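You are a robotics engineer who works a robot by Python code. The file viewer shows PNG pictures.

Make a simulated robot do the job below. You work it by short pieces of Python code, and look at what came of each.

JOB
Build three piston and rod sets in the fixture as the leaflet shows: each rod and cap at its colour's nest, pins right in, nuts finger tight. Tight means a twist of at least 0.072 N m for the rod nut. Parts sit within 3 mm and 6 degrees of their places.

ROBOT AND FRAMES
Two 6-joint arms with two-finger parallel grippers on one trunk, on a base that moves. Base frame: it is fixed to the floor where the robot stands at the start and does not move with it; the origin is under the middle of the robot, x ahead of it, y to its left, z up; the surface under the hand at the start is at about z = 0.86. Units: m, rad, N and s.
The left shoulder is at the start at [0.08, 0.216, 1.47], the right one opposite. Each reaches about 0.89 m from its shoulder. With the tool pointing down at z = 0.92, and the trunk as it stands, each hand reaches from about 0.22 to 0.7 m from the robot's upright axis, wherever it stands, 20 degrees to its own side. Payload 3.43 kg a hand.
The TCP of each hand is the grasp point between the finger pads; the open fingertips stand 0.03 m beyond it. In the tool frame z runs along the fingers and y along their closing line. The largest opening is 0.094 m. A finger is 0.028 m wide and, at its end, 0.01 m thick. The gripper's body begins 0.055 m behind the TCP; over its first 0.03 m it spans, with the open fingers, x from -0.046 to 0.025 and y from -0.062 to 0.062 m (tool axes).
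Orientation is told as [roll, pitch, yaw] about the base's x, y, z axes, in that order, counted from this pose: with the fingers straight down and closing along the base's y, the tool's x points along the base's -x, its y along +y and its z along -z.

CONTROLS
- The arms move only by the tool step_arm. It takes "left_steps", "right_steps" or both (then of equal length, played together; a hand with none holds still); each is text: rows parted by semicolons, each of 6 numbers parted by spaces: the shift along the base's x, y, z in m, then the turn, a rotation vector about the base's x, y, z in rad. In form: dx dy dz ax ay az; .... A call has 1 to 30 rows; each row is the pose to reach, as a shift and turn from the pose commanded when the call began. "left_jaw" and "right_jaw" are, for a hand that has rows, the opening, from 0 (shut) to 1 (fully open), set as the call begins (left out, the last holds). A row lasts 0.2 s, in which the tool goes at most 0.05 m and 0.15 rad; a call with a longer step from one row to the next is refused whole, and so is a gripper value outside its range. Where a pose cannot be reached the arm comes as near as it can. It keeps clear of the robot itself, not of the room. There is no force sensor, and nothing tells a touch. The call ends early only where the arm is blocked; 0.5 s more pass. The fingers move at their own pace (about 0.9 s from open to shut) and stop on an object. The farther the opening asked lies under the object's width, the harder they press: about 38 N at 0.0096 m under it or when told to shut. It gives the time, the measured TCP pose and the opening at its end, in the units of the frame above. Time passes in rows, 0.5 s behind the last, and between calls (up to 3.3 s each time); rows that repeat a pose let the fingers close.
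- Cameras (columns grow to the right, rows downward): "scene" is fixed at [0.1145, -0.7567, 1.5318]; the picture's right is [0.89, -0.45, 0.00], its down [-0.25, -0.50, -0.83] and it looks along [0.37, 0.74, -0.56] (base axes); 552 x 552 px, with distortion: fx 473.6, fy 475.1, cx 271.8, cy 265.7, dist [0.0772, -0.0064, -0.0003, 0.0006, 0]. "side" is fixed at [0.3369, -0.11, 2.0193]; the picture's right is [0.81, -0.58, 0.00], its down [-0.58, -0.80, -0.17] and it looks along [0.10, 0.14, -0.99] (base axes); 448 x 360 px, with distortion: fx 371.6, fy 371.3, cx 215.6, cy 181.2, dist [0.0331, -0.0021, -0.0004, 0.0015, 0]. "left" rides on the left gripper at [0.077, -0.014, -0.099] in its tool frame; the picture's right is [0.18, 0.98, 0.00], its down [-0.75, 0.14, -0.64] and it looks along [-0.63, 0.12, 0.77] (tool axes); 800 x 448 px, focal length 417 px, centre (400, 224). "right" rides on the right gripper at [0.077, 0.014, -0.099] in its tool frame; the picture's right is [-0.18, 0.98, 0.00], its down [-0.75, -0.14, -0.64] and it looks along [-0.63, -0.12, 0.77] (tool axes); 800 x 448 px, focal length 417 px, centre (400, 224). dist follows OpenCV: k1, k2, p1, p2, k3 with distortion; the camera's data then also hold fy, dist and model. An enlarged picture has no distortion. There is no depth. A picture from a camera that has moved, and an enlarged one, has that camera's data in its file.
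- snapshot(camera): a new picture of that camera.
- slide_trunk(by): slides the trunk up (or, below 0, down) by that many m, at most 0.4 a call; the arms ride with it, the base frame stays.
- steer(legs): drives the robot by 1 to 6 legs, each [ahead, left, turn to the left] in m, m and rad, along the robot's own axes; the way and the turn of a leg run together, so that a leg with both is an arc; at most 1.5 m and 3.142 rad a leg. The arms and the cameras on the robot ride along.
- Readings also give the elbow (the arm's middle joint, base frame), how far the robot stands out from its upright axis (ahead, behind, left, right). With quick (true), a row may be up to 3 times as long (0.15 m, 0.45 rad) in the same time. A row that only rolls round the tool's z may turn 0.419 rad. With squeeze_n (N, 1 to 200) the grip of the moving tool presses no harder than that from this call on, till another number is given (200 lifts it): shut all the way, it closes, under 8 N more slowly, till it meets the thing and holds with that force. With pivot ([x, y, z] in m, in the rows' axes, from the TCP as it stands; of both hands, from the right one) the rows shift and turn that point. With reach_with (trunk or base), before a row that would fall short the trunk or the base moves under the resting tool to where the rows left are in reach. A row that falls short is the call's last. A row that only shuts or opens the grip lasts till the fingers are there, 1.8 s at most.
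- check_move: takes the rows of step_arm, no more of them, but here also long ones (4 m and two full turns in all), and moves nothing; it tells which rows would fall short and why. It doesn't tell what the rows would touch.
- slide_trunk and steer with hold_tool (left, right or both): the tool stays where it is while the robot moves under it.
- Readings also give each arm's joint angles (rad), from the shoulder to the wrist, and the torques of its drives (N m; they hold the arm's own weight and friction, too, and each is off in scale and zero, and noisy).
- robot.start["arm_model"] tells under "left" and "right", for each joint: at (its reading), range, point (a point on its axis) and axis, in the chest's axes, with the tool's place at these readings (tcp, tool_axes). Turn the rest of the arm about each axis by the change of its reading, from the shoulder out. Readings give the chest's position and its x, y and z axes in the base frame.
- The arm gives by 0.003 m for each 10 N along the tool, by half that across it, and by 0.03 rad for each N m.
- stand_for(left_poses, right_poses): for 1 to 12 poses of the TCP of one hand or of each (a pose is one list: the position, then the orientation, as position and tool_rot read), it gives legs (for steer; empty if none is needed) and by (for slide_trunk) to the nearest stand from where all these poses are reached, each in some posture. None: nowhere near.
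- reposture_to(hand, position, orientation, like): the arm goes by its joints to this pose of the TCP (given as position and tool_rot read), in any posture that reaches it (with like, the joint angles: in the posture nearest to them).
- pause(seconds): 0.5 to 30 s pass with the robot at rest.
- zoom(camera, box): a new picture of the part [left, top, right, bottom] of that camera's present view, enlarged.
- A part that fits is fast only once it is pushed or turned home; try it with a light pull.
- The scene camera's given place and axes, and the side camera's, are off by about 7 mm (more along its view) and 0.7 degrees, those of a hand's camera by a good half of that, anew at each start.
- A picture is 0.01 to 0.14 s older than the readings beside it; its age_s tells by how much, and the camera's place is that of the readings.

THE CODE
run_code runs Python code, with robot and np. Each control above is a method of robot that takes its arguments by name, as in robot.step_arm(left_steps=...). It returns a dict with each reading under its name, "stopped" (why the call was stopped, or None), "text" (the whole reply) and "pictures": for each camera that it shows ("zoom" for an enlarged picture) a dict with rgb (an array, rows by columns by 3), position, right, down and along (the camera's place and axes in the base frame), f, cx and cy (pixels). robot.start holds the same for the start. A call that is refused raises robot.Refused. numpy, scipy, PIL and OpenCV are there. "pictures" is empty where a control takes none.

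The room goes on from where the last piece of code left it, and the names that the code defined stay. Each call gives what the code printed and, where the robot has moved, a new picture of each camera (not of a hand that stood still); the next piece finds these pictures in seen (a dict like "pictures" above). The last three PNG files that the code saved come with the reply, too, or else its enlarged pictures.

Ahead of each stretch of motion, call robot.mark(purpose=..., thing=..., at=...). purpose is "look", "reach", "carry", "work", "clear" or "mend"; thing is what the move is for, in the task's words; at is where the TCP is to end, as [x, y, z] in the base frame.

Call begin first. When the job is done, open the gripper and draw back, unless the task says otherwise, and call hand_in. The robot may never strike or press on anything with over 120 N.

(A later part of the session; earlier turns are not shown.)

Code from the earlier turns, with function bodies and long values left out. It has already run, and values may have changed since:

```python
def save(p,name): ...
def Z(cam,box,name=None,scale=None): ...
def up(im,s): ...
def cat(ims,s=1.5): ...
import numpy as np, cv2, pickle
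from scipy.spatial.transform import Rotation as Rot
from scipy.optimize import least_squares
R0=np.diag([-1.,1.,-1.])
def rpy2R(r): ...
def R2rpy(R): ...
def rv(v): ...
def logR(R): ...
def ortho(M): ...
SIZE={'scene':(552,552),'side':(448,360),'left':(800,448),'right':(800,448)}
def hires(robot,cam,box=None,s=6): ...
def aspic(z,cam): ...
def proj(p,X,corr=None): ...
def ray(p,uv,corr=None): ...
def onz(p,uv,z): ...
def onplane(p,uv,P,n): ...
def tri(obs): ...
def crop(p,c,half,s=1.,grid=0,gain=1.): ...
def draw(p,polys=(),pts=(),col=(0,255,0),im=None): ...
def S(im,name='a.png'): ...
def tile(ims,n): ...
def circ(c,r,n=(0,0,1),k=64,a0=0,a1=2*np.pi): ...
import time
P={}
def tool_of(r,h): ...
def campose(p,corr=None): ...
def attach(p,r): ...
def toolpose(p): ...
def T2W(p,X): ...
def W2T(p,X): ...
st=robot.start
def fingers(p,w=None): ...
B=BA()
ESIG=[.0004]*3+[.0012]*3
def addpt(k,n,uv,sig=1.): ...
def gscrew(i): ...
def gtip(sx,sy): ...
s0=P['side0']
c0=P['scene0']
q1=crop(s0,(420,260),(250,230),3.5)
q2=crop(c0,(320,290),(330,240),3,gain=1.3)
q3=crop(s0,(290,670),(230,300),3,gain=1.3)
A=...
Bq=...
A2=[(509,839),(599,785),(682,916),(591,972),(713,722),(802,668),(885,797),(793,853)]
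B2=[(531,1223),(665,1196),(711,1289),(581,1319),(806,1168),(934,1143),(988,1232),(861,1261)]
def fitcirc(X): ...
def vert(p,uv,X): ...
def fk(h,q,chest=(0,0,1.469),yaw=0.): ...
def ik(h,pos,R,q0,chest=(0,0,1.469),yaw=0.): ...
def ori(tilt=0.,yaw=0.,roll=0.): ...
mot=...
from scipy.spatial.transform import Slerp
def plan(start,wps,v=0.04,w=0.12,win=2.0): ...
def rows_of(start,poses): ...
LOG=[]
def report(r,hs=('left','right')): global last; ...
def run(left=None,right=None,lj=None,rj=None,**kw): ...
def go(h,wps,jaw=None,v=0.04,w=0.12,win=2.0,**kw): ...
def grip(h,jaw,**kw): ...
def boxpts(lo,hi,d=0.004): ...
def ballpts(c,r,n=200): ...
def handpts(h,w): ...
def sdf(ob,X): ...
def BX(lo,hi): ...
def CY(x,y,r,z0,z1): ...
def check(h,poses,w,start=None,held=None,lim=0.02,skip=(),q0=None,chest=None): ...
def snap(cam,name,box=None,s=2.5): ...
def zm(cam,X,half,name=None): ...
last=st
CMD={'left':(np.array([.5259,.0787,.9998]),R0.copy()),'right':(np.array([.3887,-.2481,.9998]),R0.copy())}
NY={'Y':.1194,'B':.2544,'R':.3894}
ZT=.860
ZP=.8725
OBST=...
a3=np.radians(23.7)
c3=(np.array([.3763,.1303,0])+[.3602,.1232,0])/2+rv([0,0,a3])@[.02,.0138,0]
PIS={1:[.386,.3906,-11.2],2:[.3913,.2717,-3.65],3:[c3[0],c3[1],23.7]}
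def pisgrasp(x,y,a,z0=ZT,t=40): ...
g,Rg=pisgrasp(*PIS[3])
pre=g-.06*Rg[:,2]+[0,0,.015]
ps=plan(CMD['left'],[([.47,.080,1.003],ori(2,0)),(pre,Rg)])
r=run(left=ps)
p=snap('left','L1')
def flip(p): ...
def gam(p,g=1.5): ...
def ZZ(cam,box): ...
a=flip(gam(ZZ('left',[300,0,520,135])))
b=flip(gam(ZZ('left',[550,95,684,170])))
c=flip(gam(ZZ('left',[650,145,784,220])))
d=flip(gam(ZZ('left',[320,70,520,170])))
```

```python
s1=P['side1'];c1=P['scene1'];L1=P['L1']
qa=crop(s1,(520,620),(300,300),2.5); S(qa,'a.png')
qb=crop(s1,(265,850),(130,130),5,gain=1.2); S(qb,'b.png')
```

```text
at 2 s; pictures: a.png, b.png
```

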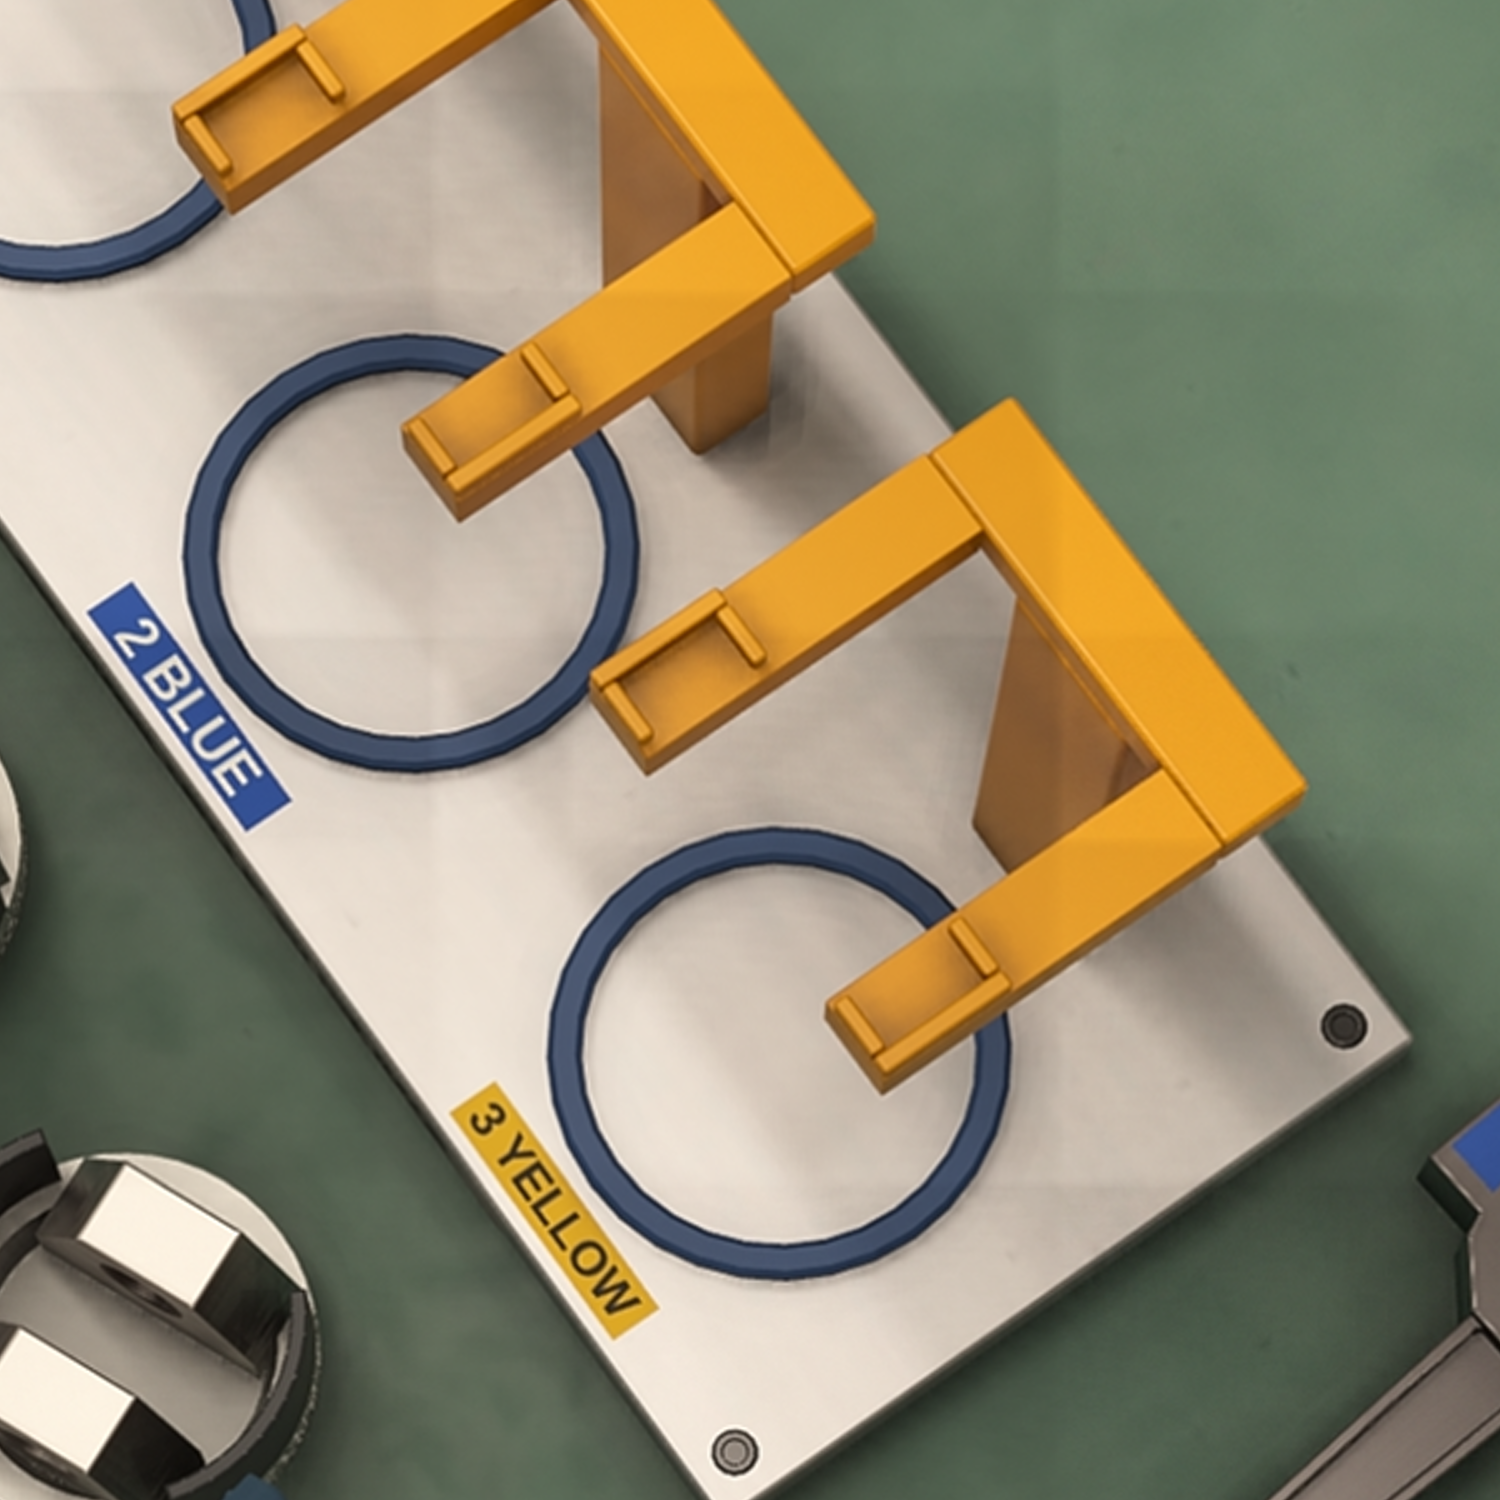

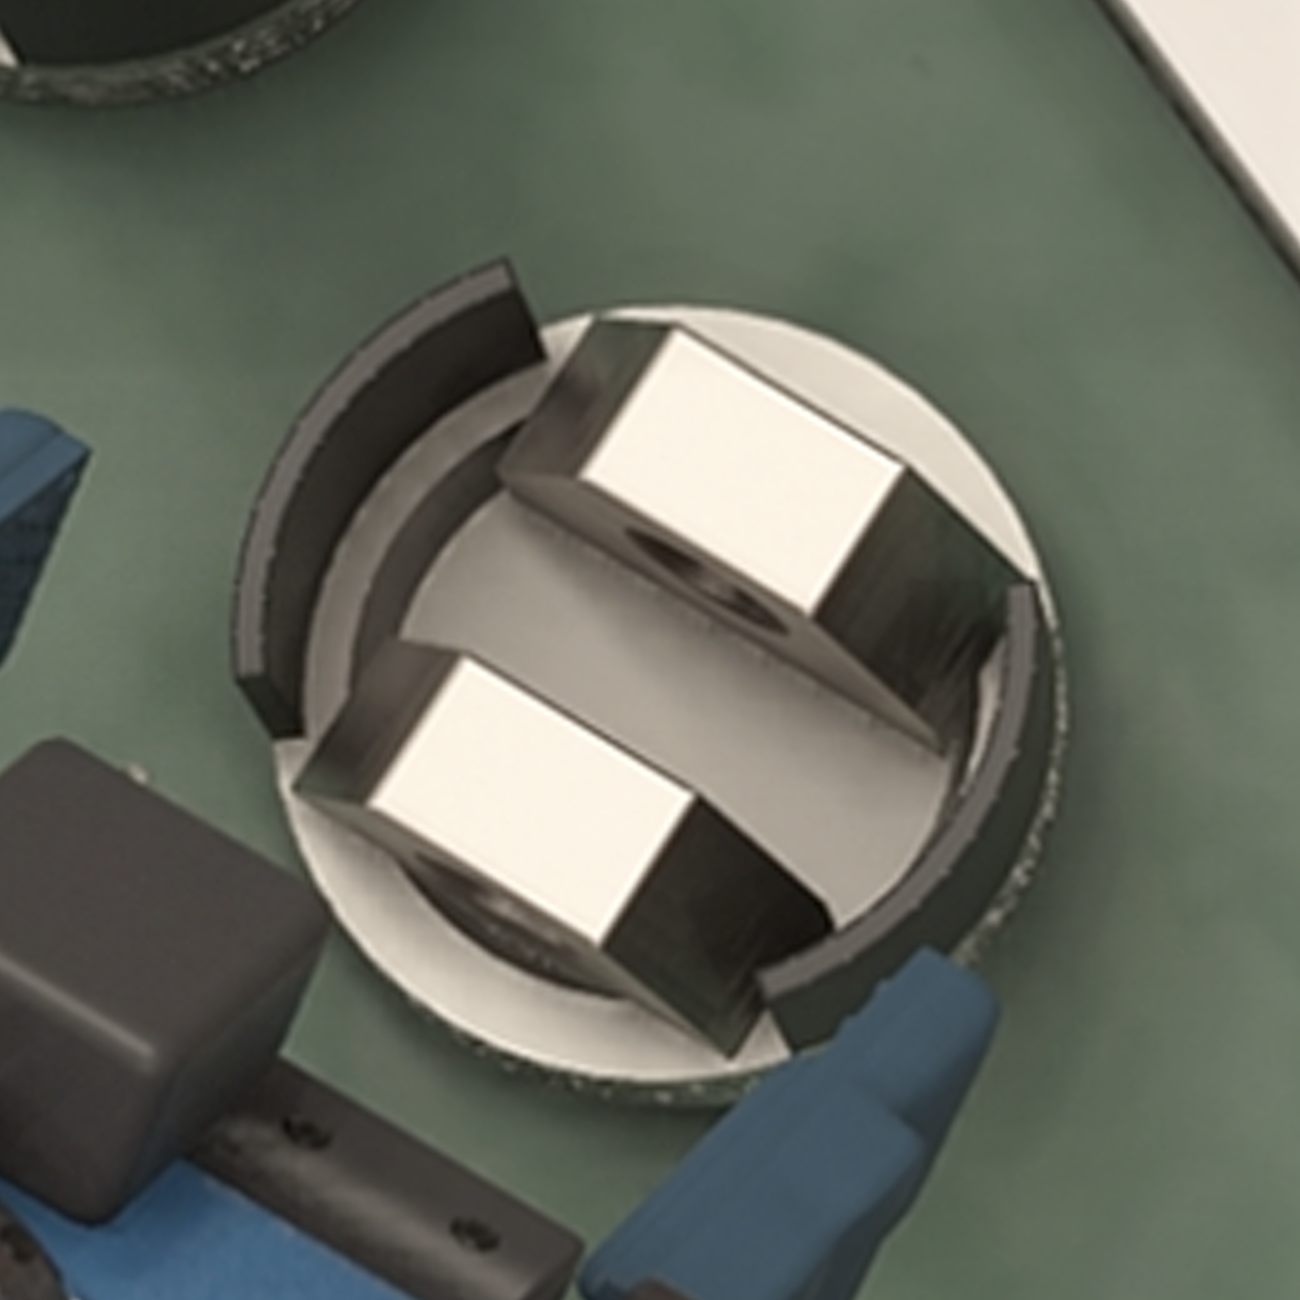

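```python
def par(q,p,uv): return ((uv[0]-q['cx'])/q['f']*p['f']+p['cx'],(uv[1]-q['cy'])/q['f']*p['f']+p['cy'])
B.var('fx',[.5298,.2544,0,.135],[.0001,.01,.01,.001])   # x0 is fixed by the ring fit below
B.prior['fx']=(np.array([.5298,.2544,0,.135]),np.array([.01,.01,.01,.001]))
B.var('lab',[-.064,-.0525,.029]); B.var('fork',[-.014,.028,.0465,1.019,1.031]); B.var('scr',[-.0575,.1005,.199]); B.var('ring',[.041,.0495,.875],[.002,.002,.002])
NI={'Y':-1,'B':0,'R':1}
def fxp(v,c,x,y,z):
    f=v['fx']; y=y+NI[c]*f[3]; return np.array([f[0]+x-f[2]*y,f[1]+y+f[2]*x,z])
def labp(c,fb,s): return lambda v,p=None:fxp(v,c,v['lab'][fb],s*v['lab'][2],v['z_l'][0])
def forkp(c,s,outer,top): return lambda v,p=None:fxp(v,c,v['fork'][0],s*v['fork'][1+outer],v['fork'][3+top])
for n,(fb,s) in dict(lr1=(1,1),lr2=(0,1),lr3=(0,-1),lr4=(1,-1)).items(): B.cons.append(lambda v,n=n,fb=fb,s=s:(v[n][:2]-labp('R',fb,s)(v)[:2])/1e-4)
B.var('err_L1',np.zeros(6),ESIG)
for n,uv in dict(sFR=(409,112),sBR=(390,327),sFL=(1536,513),sBL=(1249,552),mBL=(241,318)).items(): addpt('L1',n,uv,1.5)
for n,(fb,s) in dict(sFL=(0,1),sFR=(0,-1),sBL=(1,1),sBR=(1,-1)).items(): B.cons.append(lambda v,n=n,fb=fb,s=s:(v[n][:2]-fxp(v,'B',v['scr'][fb],s*v['scr'][2],0)[:2])/1e-4)
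for c,l in dict(B=[(132,582),(87,610),(248,832),(292,801)],Y=[(495,1082),(450,1111),(615,1339),(659,1308)]).items():
    for (fb,s),uv in zip([(1,1),(0,1),(0,-1),(1,-1)],l): B.see('side1',labp(c,fb,s),par(qa,s1,uv),.7,'lab'+c)
for a,uv in[(('Y',0,-1),(587,162)),(('Y',1,-1),(577,184)),(('B',0,-1),(1085,343)),(('B',1,-1),(1062,353)),(('B',1,1),(1219,406)),(('B',0,1),(1239,398))]: B.see('L1',labp(*a),uv,1.5,'lab%s%d%d'%a)
B.see('left0',labp('B',1,-1),(1769,48),1.5,'lab')
for a,uv in[(('R',1,0,0),(241,368)),(('R',-1,1,0),(420,548)),(('B',1,0,0),(580,707)),(('B',-1,1,0),(792,916)),(('Y',1,0,0),(977,1104)),(('R',1,0,1),(236,294)),(('R',-1,1,1),(415,471)),(('B',1,0,1),(576,629)),(('B',-1,1,1),(789,836)),(('Y',1,0,1),(975,1023))]:
    B.see('scene1',forkp(*a),(uv[0]/3,uv[1]/3),1.,'fork%s%d%d%d'%a)
for a,uv in[(('B',1,0,0),(231,215)),(('B',-1,1,0),(460,522)),(('Y',1,0,0),(646,776)),(('Y',-1,1,0),(883,1095))]: B.see('side1',forkp(*a),par(qa,s1,uv),1.,'fork%s%d%d%d'%a)
for a,uv in[(('R',1,0,0),(465,555)),(('R',-1,1,0),(772,971))]: B.see('side0',forkp(*a),par(q1,s0,uv),1.,'fork%s%d%d%d'%a)
for a,uv in[(('Y',-1,1,0),(947,589)),(('Y',-1,0,0),(1138,612)),(('Y',-1,1,1),(944,676)),(('Y',-1,0,1),(1151,704)),(('Y',1,0,0),(1672,685)),(('Y',1,1,0),(1827,706)),(('Y',1,1,1),(1900,795))]: B.see('left0',forkp(*a),uv,3.,'fork%s%d%d%d'%a)
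B.var('boss',[.0292,.0108,.0138,.906])
for i,(x,y,a) in PIS.items(): B.var('pis%d'%i,[x,y,np.radians(a)])
BS=[(-1,0,1),(-1,1,1),(-1,1,-1),(-1,0,-1),(1,1,1),(1,0,1),(1,0,-1),(1,1,-1)]
def bossp(i,j):
    sx,inn,sy=BS[j]
    return lambda v,p=None:np.r_[v['pis%d'%i][:2],v['boss'][3]]+rv([0,0,v['pis%d'%i][2]])@[sx*v['boss'][inn],sy*v['boss'][2],0]
for i,(a_,b_) in{1:(A,Bq),2:(A2,B2)}.items():
    for j in range(8): B.see('side0',bossp(i,j),par(q3,s0,a_[j]),1.,'boss%d%d'%(i,j)); B.see('scene0',bossp(i,j),par(q2,c0,b_[j]),1.,'boss%d%d'%(i,j))
for j,uv in enumerate([(368,805),(467,657),(695,795),(599,945),(581,477),(676,329),(904,467),(809,616)]): B.see('side1',bossp(3,j),par(qb,s1,uv),1.,'boss3%d'%j)
for j,uv in enumerate([(1120,183),(1091,243),(922,212),(932,148),(1064,294),(1046,333),(905,310),(914,269)]): B.see('L1',bossp(3,j),uv,2.,'boss3%d'%j)
for (i,j),uv in{(2,3):(1503,403),(2,0):(1572,436),(2,1):(1494,450),(1,3):(1809,519),(1,0):(1831,542),(1,1):(1748,547),(1,2):(1724,525)}.items(): B.see('L1',bossp(i,j),uv,2.,'boss%d%d'%(i,j))
B.prior['fx']=(np.array([.5298,.2544,0,.135]),np.array([.01,.01,.01,.001])); B.prior['fork']=(np.array([-.014,.028,.0465,1.019,1.031]),np.array([.0003,1,1,1,1]))
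t=time.time();B.solve(P);print(time.time()-t)
for k in('fx','lab','fork','scr','boss','pis1','pis2','pis3','z_l','z_s','gs','gf'): print(k,B.v[k],(1000*B.sd[k]).round(1))
```

```text
side0 n 46 rms 0.94 [('hBR', [-1.8, 2.8])] 
scene0 n 46 rms 0.71 [] 
right0 n 19 rms 1.14 [] [-0.5 -0.1 -0.1 -0.   0.3  0. ]
left0 n 20 rms 1.31 [] [ 0.   0.8  0.1 -0.2 -0.3  2.1]
L1 n 26 rms 1.63 [('labB11', [-5.4, -0.2])] [ 0.4 -0.6  0.1  1.1  0.5 -1.7]
side1 n 20 rms 0.44 [] 
scene1 n 10 rms 0.60 [] 
scene [ 3.6 -0.3  6.  -2.5 -1.8 -2.4] [1.6 1.5 1.9 1.3 1.5 1.6]
side [-5.   0.9  2.1  3.1  2.6 -7.8] [2.4 2.3 1.9 2.  2.1 1.4]
left [ 1.9 -5.1  5.5 -6.9  0.3  5.4] [0.2 0.4 0.7 1.8 1.4 0.9]
right [-4.8  2.9  6.4  3.  -1.9 -1.6] [0.2 0.4 0.7 2.5 1.7 0.9]
5.3205320835113525
fx [0.5295 0.2564 0.0018 0.1356] [0.8 0.7 1.5 0.3]
lab [-0.0633 -0.0519  0.03  ] [0.5 0.4 0.1]
fork [-0.014   0.0283  0.0466  1.0188  1.0304] [0.3 0.2 0.2 0.7 0.7]
scr [-0.057   0.1019  0.1998] [0.5 0.6 0.4]
boss [0.0294 0.0108 0.0139 0.9038] [0.1 0.1 0.1 0.6]
pis1 [ 0.3854  0.393  -0.1927] [0.8 0.9 5.8]
pis2 [ 0.3908  0.2738 -0.0573] [0.7 0.7 5.5]
pis3 [0.3806 0.1484 0.4074] [0.6 0.5 4.6]
z_l [0.8711] [0.7]
z_s [0.871] [0.7]
gs [ 0.0236  0.0393  0.0215 -0.0627] [0.8 0.6 0.3 0.7]
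gf [0.0135 0.0003 0.0298] [0.2 0.3 0.5]
at 2 s; pictures: none, as the robot has not moved
```

```python
from scipy.ndimage import map_coordinates, gaussian_filter
def edges(p,X,feat,rng=8,sign=0,minmag=0.):
    "for a 3D polyline X: nearest strong edge along its picture normal; returns found pixels, normals, strength"
    uv=proj(p,X); T=np.gradient(uv,axis=0); N=np.c_[-T[:,1],T[:,0]]; N/=np.linalg.norm(N,axis=1)[:,None]
    s=np.arange(-rng,rng+.01,.25); Q=uv[:,None]+N[:,None]*s[None,:,None]-.5
    pr=map_coordinates(feat,[Q[...,1],Q[...,0]],order=1,mode='nearest'); gd=np.gradient(pr,axis=1)*4
    gd=np.abs(gd) if sign==0 else gd*sign
    j=gd.argmax(1); w=np.clip(gd-0.6*gd.max(1)[:,None],0,None)*(np.abs(s[None]-s[j][:,None])<2.5); off=(w*s).sum(1)/np.maximum(w.sum(1),1e-9)
    H,W=feat.shape; ok=(uv[:,0]>rng)&(uv[:,0]<W-rng)&(uv[:,1]>rng)&(uv[:,1]<H-rng)
    return uv+N*off[:,None],N,gd.max(1)*ok
def blueness(p):
    f=p['rgb'].astype(float); return gaussian_filter((f[...,2]-f[...,0]),0.8)
def ringfit(p,c,z=.8725):
    out=[]
    for r in(.041,.0497):
        C=fxp(B.v,c,0,0,z); uv,N,m=edges(p,circ(C,r,k=120),blueness(p),rng=abs(p['f'])*.003/np.linalg.norm(C-campose(p)[0]))
        X=np.array([onz(p,u,z) for u in uv[m>0.3*np.percentile(m,70)]])
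        for it in range(4):
            cc,rr=fitcirc(X); d=np.abs(np.linalg.norm(X[:,:2]-cc,axis=1)-rr); X=X[d<max(2.2*np.median(d),1e-4)]
        out.append(((1000*(cc-C[:2])).round(2),round(rr*1000,2),len(X)))
    return out
for k,cs in(('side1','YBR'),('left0','YB'),('scene1','R'),('L1','B')):
    for c in cs: print(k,c,ringfit(P[k],c))
def pismodel(x,y,a,z0,R=None):
    R=rv([0,0,a]) if R is None else R; b=B.v['boss']; o=np.array([x,y,z0]); hb=.0455; L=[]
    for sx in(1,-1):
        L.append([[sx*b[0],b[2],hb],[sx*b[1],b[2],hb],[sx*b[1],-b[2],hb],[sx*b[0],-b[2],hb],[sx*b[0],b[2],hb]])
        L.append(circ([0,0,.0485],.0408,a0=sx*np.pi/2-.675,a1=sx*np.pi/2+.675))
    L+=[circ([0,0,0],.0408),circ([0,0,.019],.0408),circ([-b[0],0,.0305],.0099,(1,0,0))]
    return [o+np.array(l)@R.T for l in L]
ZT=.8585
M=sum([pismodel(*B.v['pis%d'%i],ZT) for i in(1,2,3)],[])
q=flip(crop(L1,(1320,300),(600,300),1.6,gain=1.4)); S(draw(q,M),'a.png')
S(draw(qb,M),'b.png'); 
```

```text
side1 Y [(array([0.63, 0.1 ]), np.float64(41.58), 89), (array([0.69, 0.14]), np.float64(49.04), 69)]
side1 B [(array([0.68, 0.25]), np.float64(41.47), 88), (array([0.68, 0.33]), np.float64(49.01), 66)]
side1 R [(array([0.64, 0.51]), np.float64(41.48), 63), (array([0.61, 0.5 ]), np.float64(49.13), 66)]
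left0 Y [(array([0.83, 0.35]), np.float64(41.54), 91), (array([1.23, 0.53]), np.float64(49.42), 68)]
left0 B [(array([1.22, 1.68]), np.float64(41.72), 63), (array([1.31, 1.86]), np.float64(49.58), 80)]
scene1 R [(array([1.52, 3.23]), np.float64(41.15), 95), (array([1.57, 3.3 ]), np.float64(49.82), 70)]
L1 B [(array([2.62, 1.97]), np.float64(39.02), 111), (array([7.44, 4.43]), np.float64(51.15), 86)]
at 2 s; pictures: a.png, b.png
```

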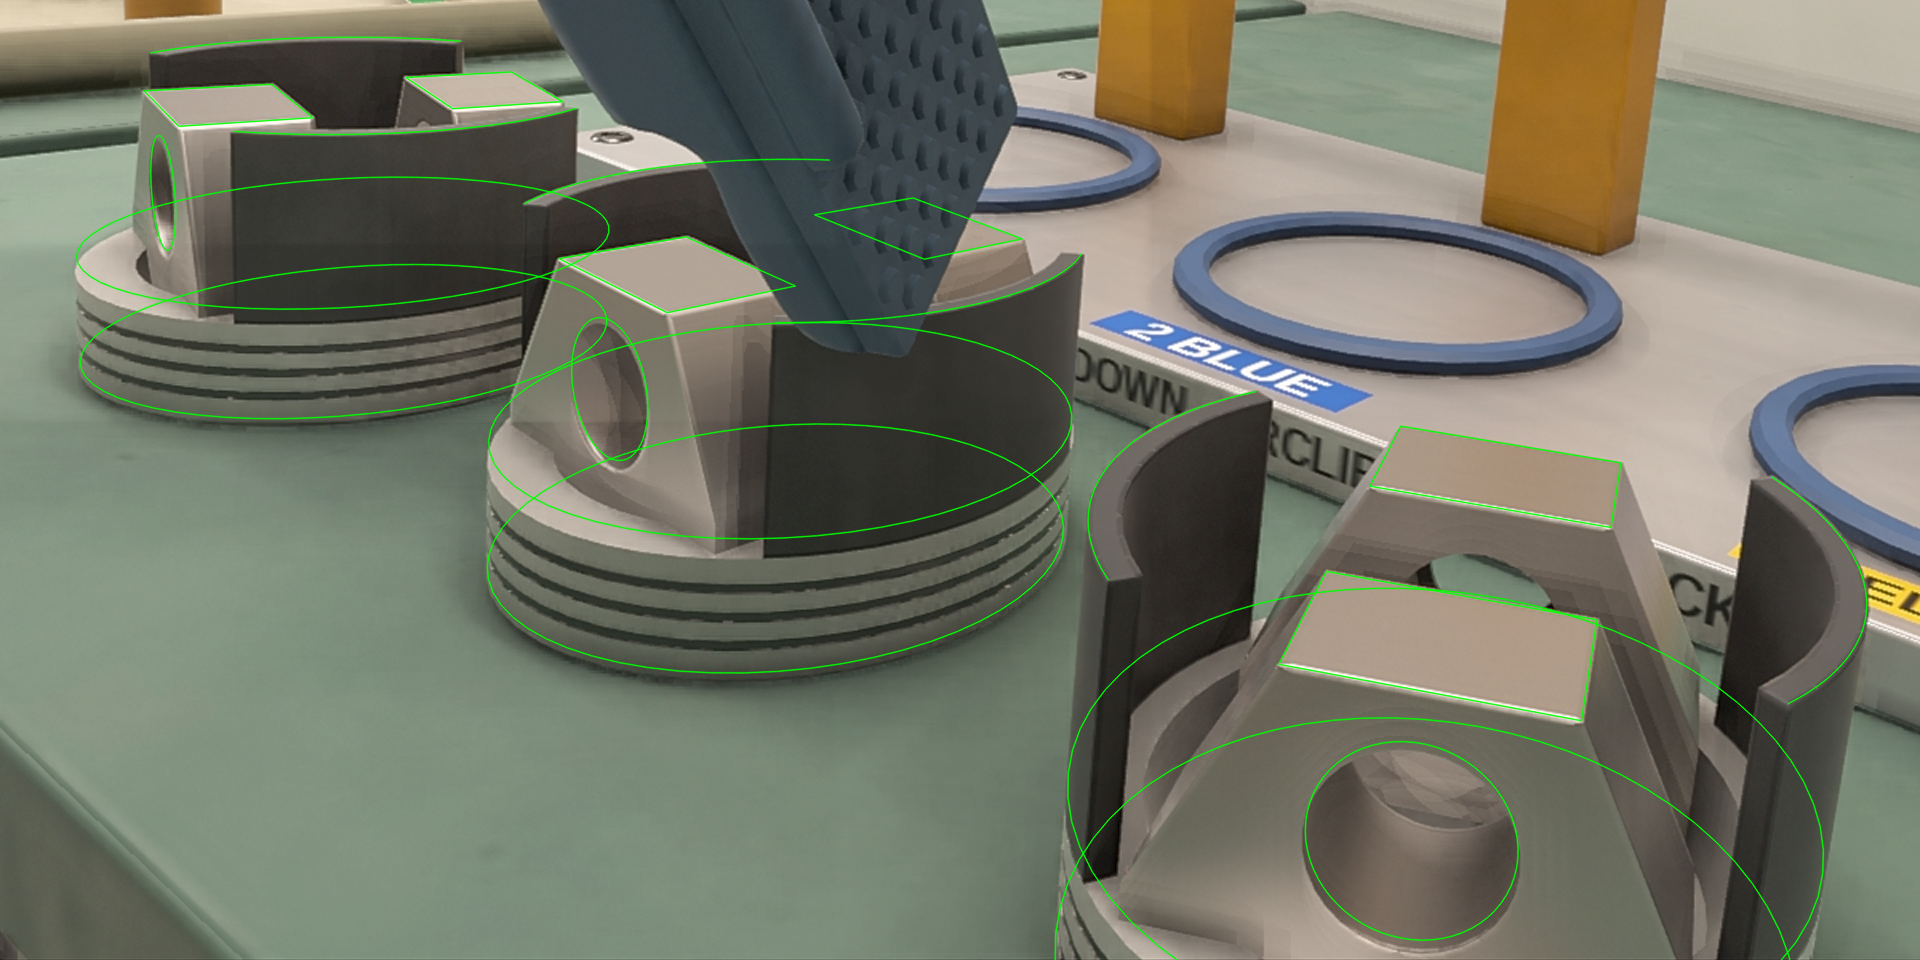

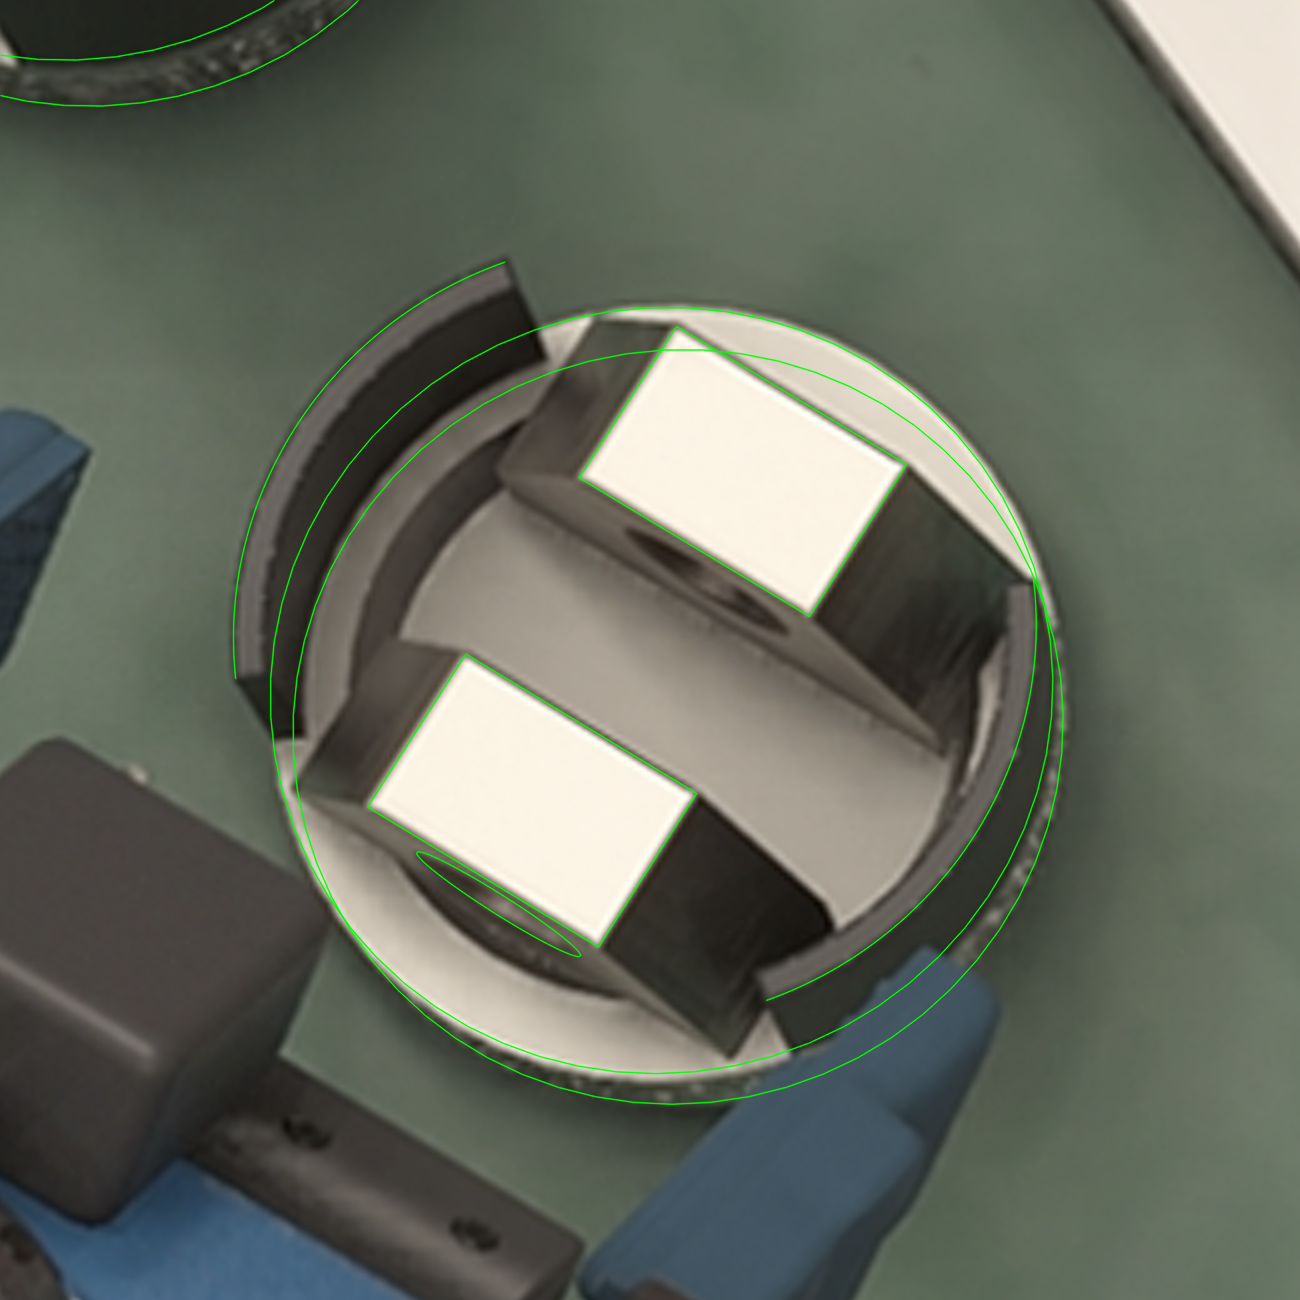

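```python
ZT=.8578; ZP=.8705
def nest(c,z=0.): return fxp(B.v,c,.0004,0,z)
def mkobst():
    OBST['table']=BX([.302,-.445,.83],[.92,.553,ZT]); OBST['plate']=BX([.4627,.046,ZT],[.641,.467,ZP+.004]); OBST['tray']=BX([.33,-.314,ZT],[.4135,-.016,.8645])
    for c in NY:
        x,y,_=nest(c); NY[c]=y
        OBST['post'+c]=BX([.5925,y-.0175,ZP],[.612,y+.0175,1.02]); OBST['bar'+c]=BX([.5925,y-.0467,1.0187],[.612,y+.0467,1.0305])
        OBST['forkL'+c]=BX([.5153,y+.0282,1.0187],[.5925,y+.0467,1.0355]); OBST['forkR'+c]=BX([.5153,y-.0467,1.0187],[.5925,y-.0282,1.0355])
mkobst()
for i in(1,2,3):
    x,y,a=B.v['pis%d'%i]; PIS[i]=[x,y,np.degrees(a)]; OBST['pis%d'%i]=CY(x,y,.041,ZT,.907)
g,Rg=pisgrasp(*PIS[3],z0=ZT)
ps=plan(CMD['left'],[(g,Rg)],v=.025); check('left',ps,.094)
robot.mark(purpose='reach',thing='piston',at=g.tolist())
run(left=ps)
r=grip('left',0.6)
p=snap('left','L2'); S(flip(gam(p,1.3)),'a.png')
```

```text
5 rows; ik err 0.0000 margin 0.46 maxdq 0.08 q [-0.63 -0.39  0.    1.89 -0.64 -1.18  1.19] | finger-pis3 5.6@3, finger-table 12.5@5
left t 3.8 cmd [0.3717 0.1446 0.9023] err mm [ 0.9 -0.5 -0.4] mrad [ 0.5  4.7 -0.5] w 0.094 q [-0.62 -0.39  0.    1.88 -0.64 -1.18  1.18] tq [-1.25  1.31  2.88  8.22 -0.95  0.46 -0.03]
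left t 4.6 cmd [0.3717 0.1446 0.9023] err mm [ 0.3 -0.7  0.7] mrad [ 2.1  1.  -1.5] w 0.0838 q [-0.62 -0.39  0.    1.88 -0.64 -1.18  1.18] tq [-1.08  0.19  3.04  7.59 -0.92  0.3   0.05]
at 5 s; pictures: scene, left, side, a.png
```

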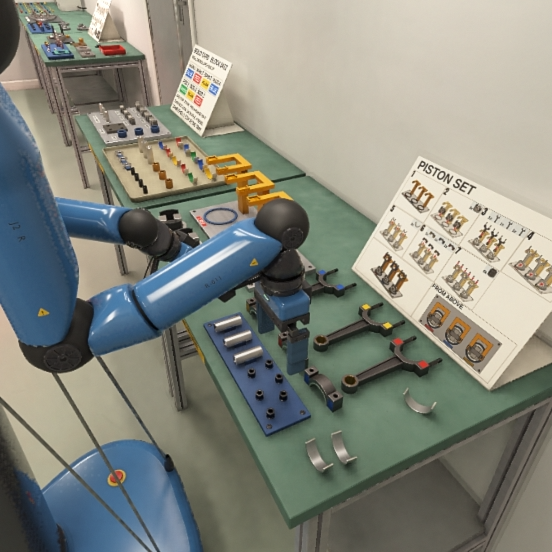

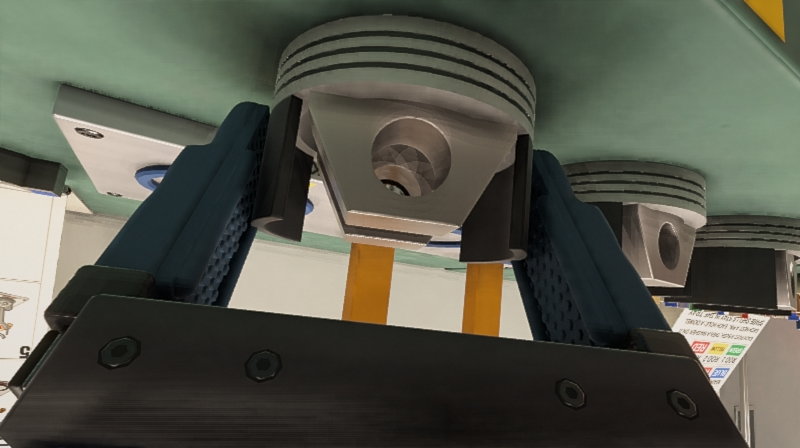

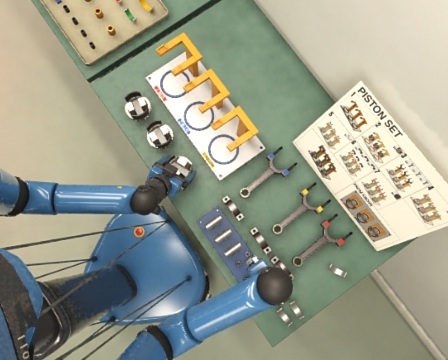

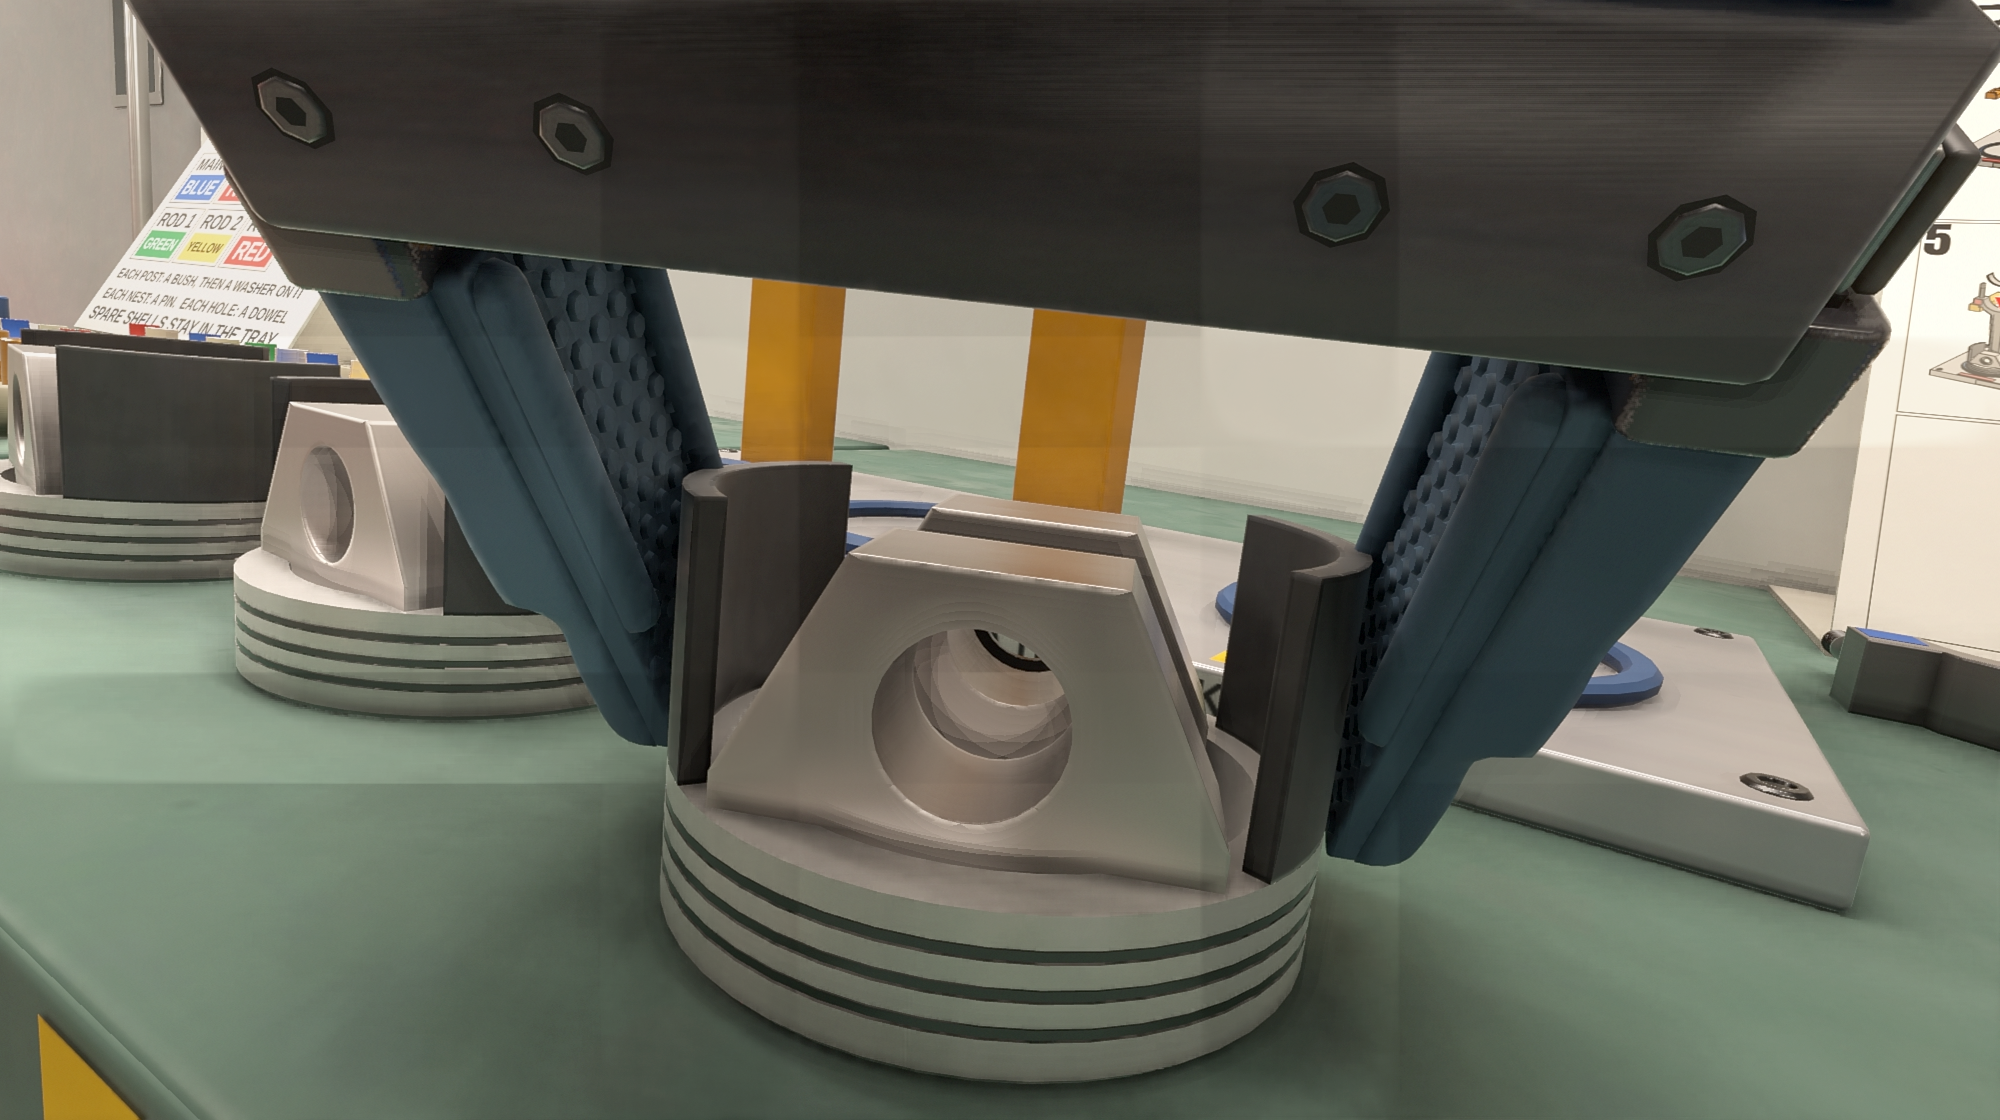

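```python
L2=P['L2']; F=flip(L2)
print(robot.snapshot(camera='left')['text'])
for uv in[(667,746),(1328,856)]: print(W2T(L2,onplane(F,uv,T2W(L2,[B.v['gf'][0],0,0]),L2['Rt'][:,0])))
def fitpose(obs,x0,R0_,free=(0,1,2,3,4,5),sig=None):
    "obs: (picture, point in the part's frame, pixel)"
    def f(d):
        dd=np.zeros(6);dd[list(free)]=d; R=rv(dd[3:])@R0_
        r=np.concatenate([(proj(p,x0+dd[:3]+R@np.array(X))-np.array(uv)) for p,X,uv in obs])
        return r if sig is None else np.r_[r,dd/np.array(sig)]
    o=least_squares(f,np.zeros(len(free)),x_scale=1e-3); dd=np.zeros(6);dd[list(free)]=o.x
    print('res px',o.fun[:2*len(obs)].round(1))
    return x0+dd[:3],rv(dd[3:])@R0_
HB=B.v['boss'][3]-ZT; bo=B.v['boss']
def bl(j): sx,inn,sy=BS[j]; return [sx*bo[inn],sy*bo[2],HB]
obs=[(F,bl(0),(847,555)),(F,bl(1),(891,528)),(F,bl(2),(1135,560)),(F,bl(3),(1134,594)),(F,bl(4),(934,507)),(F,bl(5),(957,493)),(F,bl(6),(1143,517)),(F,bl(7),(1141,535))]
x,y,a=B.v['pis3']; po,Ro=fitpose(obs,np.array([x,y,ZT]),rv([0,0,a])); print(po,np.degrees(logR(Ro)),'was',x,y,ZT,np.degrees(a))
print('in tool',W2T(L2,po+Ro@[0,0,.033]))
def pismodel(o,R):
    b=B.v['boss']; L=[]
    for sx in(1,-1):
        L.append([[sx*b[0],b[2],HB],[sx*b[1],b[2],HB],[sx*b[1],-b[2],HB],[sx*b[0],-b[2],HB],[sx*b[0],b[2],HB]])
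        L.append(circ([0,0,.0492],.041,a0=sx*np.pi/2-.675,a1=sx*np.pi/2+.675))
    L+=[circ([0,0,0],.041),circ([0,0,.0175],.041),circ([-b[0],0,.0308],.0099,(1,0,0))]
    return [o+np.array(l)@R.T for l in L]
S(draw(gam(F,1.3),pismodel(po,Ro)+fingers(L2)),'a.png')
a=flip(gam(ZZ('left',[210,80,330,260]),2));b=flip(gam(ZZ('left',[480,120,600,280]),2)); S(tile([a,b],2),'b.png')
```

```text
taken
[0.0135 0.047  0.0326]
[ 0.0135 -0.0417  0.0327]
res px [-1.4 -0.7  2.1  0.6  2.   1.1 -0.5 -0.1 -1.4  0.1  1.3  0.2 -1.2 -0.3 -1.1 -0.9]
[0.3783 0.1479 0.8598] [ 0.0598 -0.2385 23.0949] was 0.3805723071376502 0.14843001325669108 0.8578 23.343749754319415
in tool [0.001  0.0011 0.0124]
at 5 s; pictures: a.png, b.png
```

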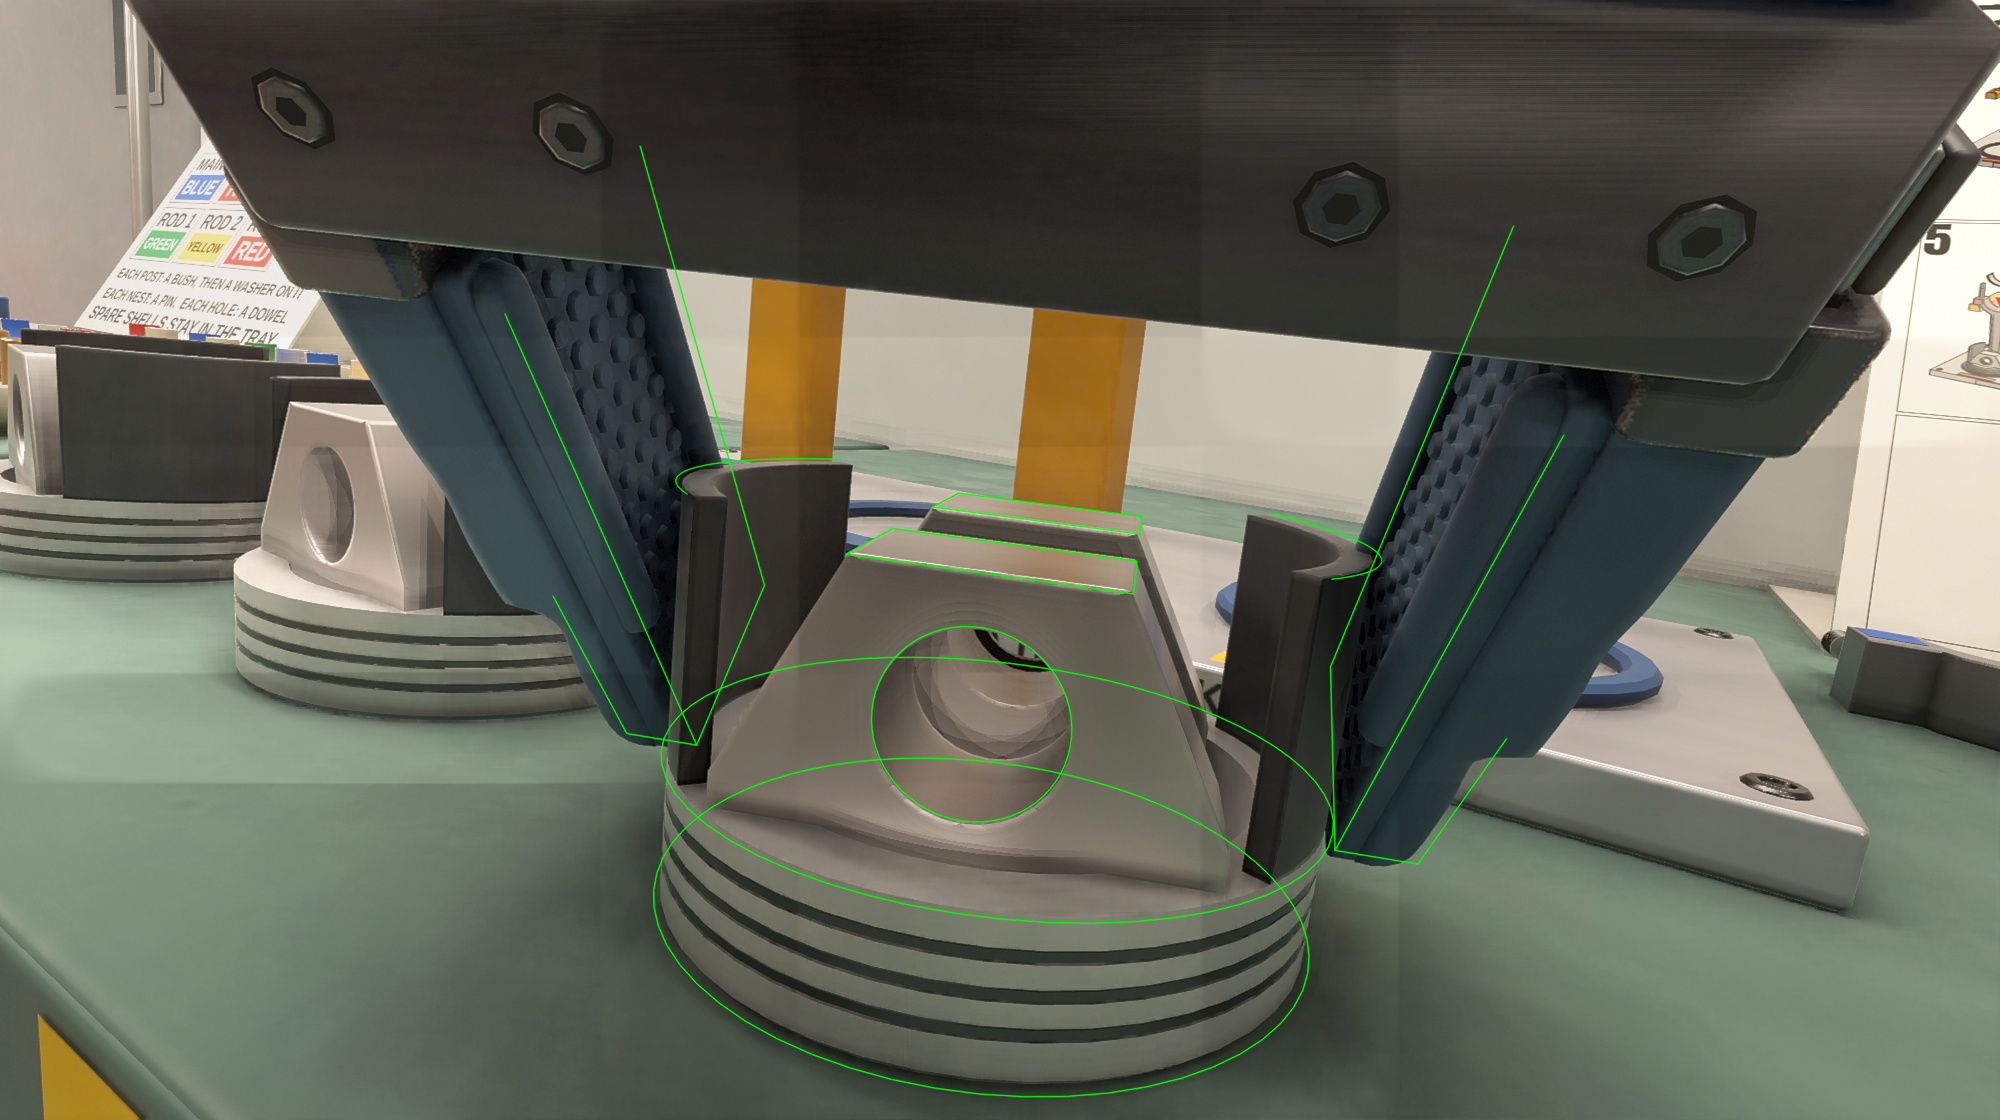

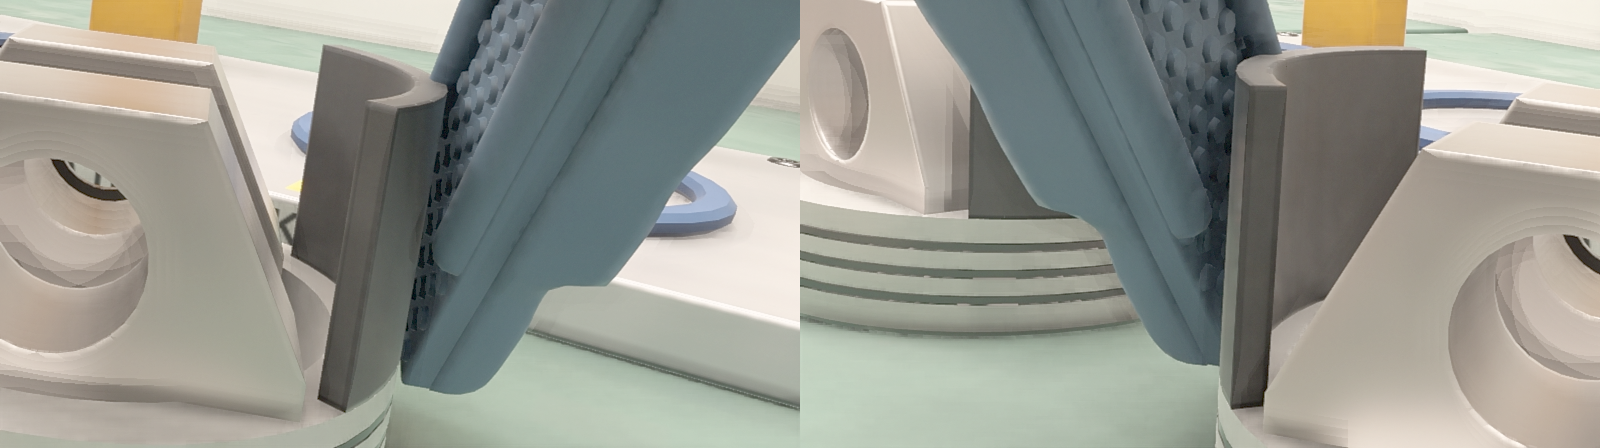

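```python
def hold_from(h,o,R): 
    t,Rt=CMD[h]; return Rt.T@(np.array(o)-t),Rt.T@R
def tool_for(hold,o,R):
    Rt=R@hold[1].T; return np.array(o)-Rt@hold[0],Rt
def heldpts(hold,X): return hold[0]+np.array(X)@hold[1].T
PISPTS=np.vstack([circ([0,0,z],.041,k=40) for z in(0,.017,.049)]+[circ([0,0,0],.02,k=10)])
FY=B.v['fx'][2]
hold=hold_from('left',[x,y,ZT],rv([0,0,np.radians(23.2)])); print(hold[0])
del OBST['pis3']
up=tool_for(hold,[x+.004,y,ZT+.034],rv([0,0,np.radians(21)]))
ov=tool_for(hold,nest('Y',ZP+.022),rv([0,0,FY])); hv=tool_for(hold,nest('Y',ZP+.007),rv([0,0,FY]))
ps=plan(CMD['left'],[up,ov,(*hv,.015)],v=.035); check('left',ps,.084,held=heldpts(hold,PISPTS))
robot.mark(purpose='carry',thing='piston',at=tool_for(hold,nest('Y',ZP),rv([0,0,FY]))[0].tolist())
r=run(left=ps)
p=snap('left','L3'); M=pismodel(nest('Y',ZP+.007),rv([0,0,FY]))+[circ(nest('Y',ZP),.0495),circ(nest('Y',ZP+.004),.0425)]
S(draw(flip(gam(p,1.3)),M),'a.png')
q=zm('side',nest('Y',.89),.07); q=crop(q,(224,180),(224,180),3); S(draw(q,M),'b.png')
```

```text
[ 0.0212 -0.      0.0403]
8 rows; ik err 0.0000 margin 0.60 maxdq 0.17 q [-0.3  -0.09  0.    1.7  -0.24 -0.94  0.38] | held-plate 3.0@8, held-table 3.2@1, body-forkRY 9.9@7, body-forkLY 10.2@7, finger-plate 15.5@8, finger-table 15.7@1
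left t 6.5 cmd [0.5205 0.1208 0.922 ] err mm [ 0.9 -0.2  0.5] mrad [0.7 3.1 3.3] w 0.0838 q [-0.3  -0.09  0.    1.7  -0.24 -0.95  0.38] tq [-0.36  8.32  3.02  9.72 -0.54  1.41 -0.1 ]
at 7 s; pictures: scene, left, side, a.png, b.png
```

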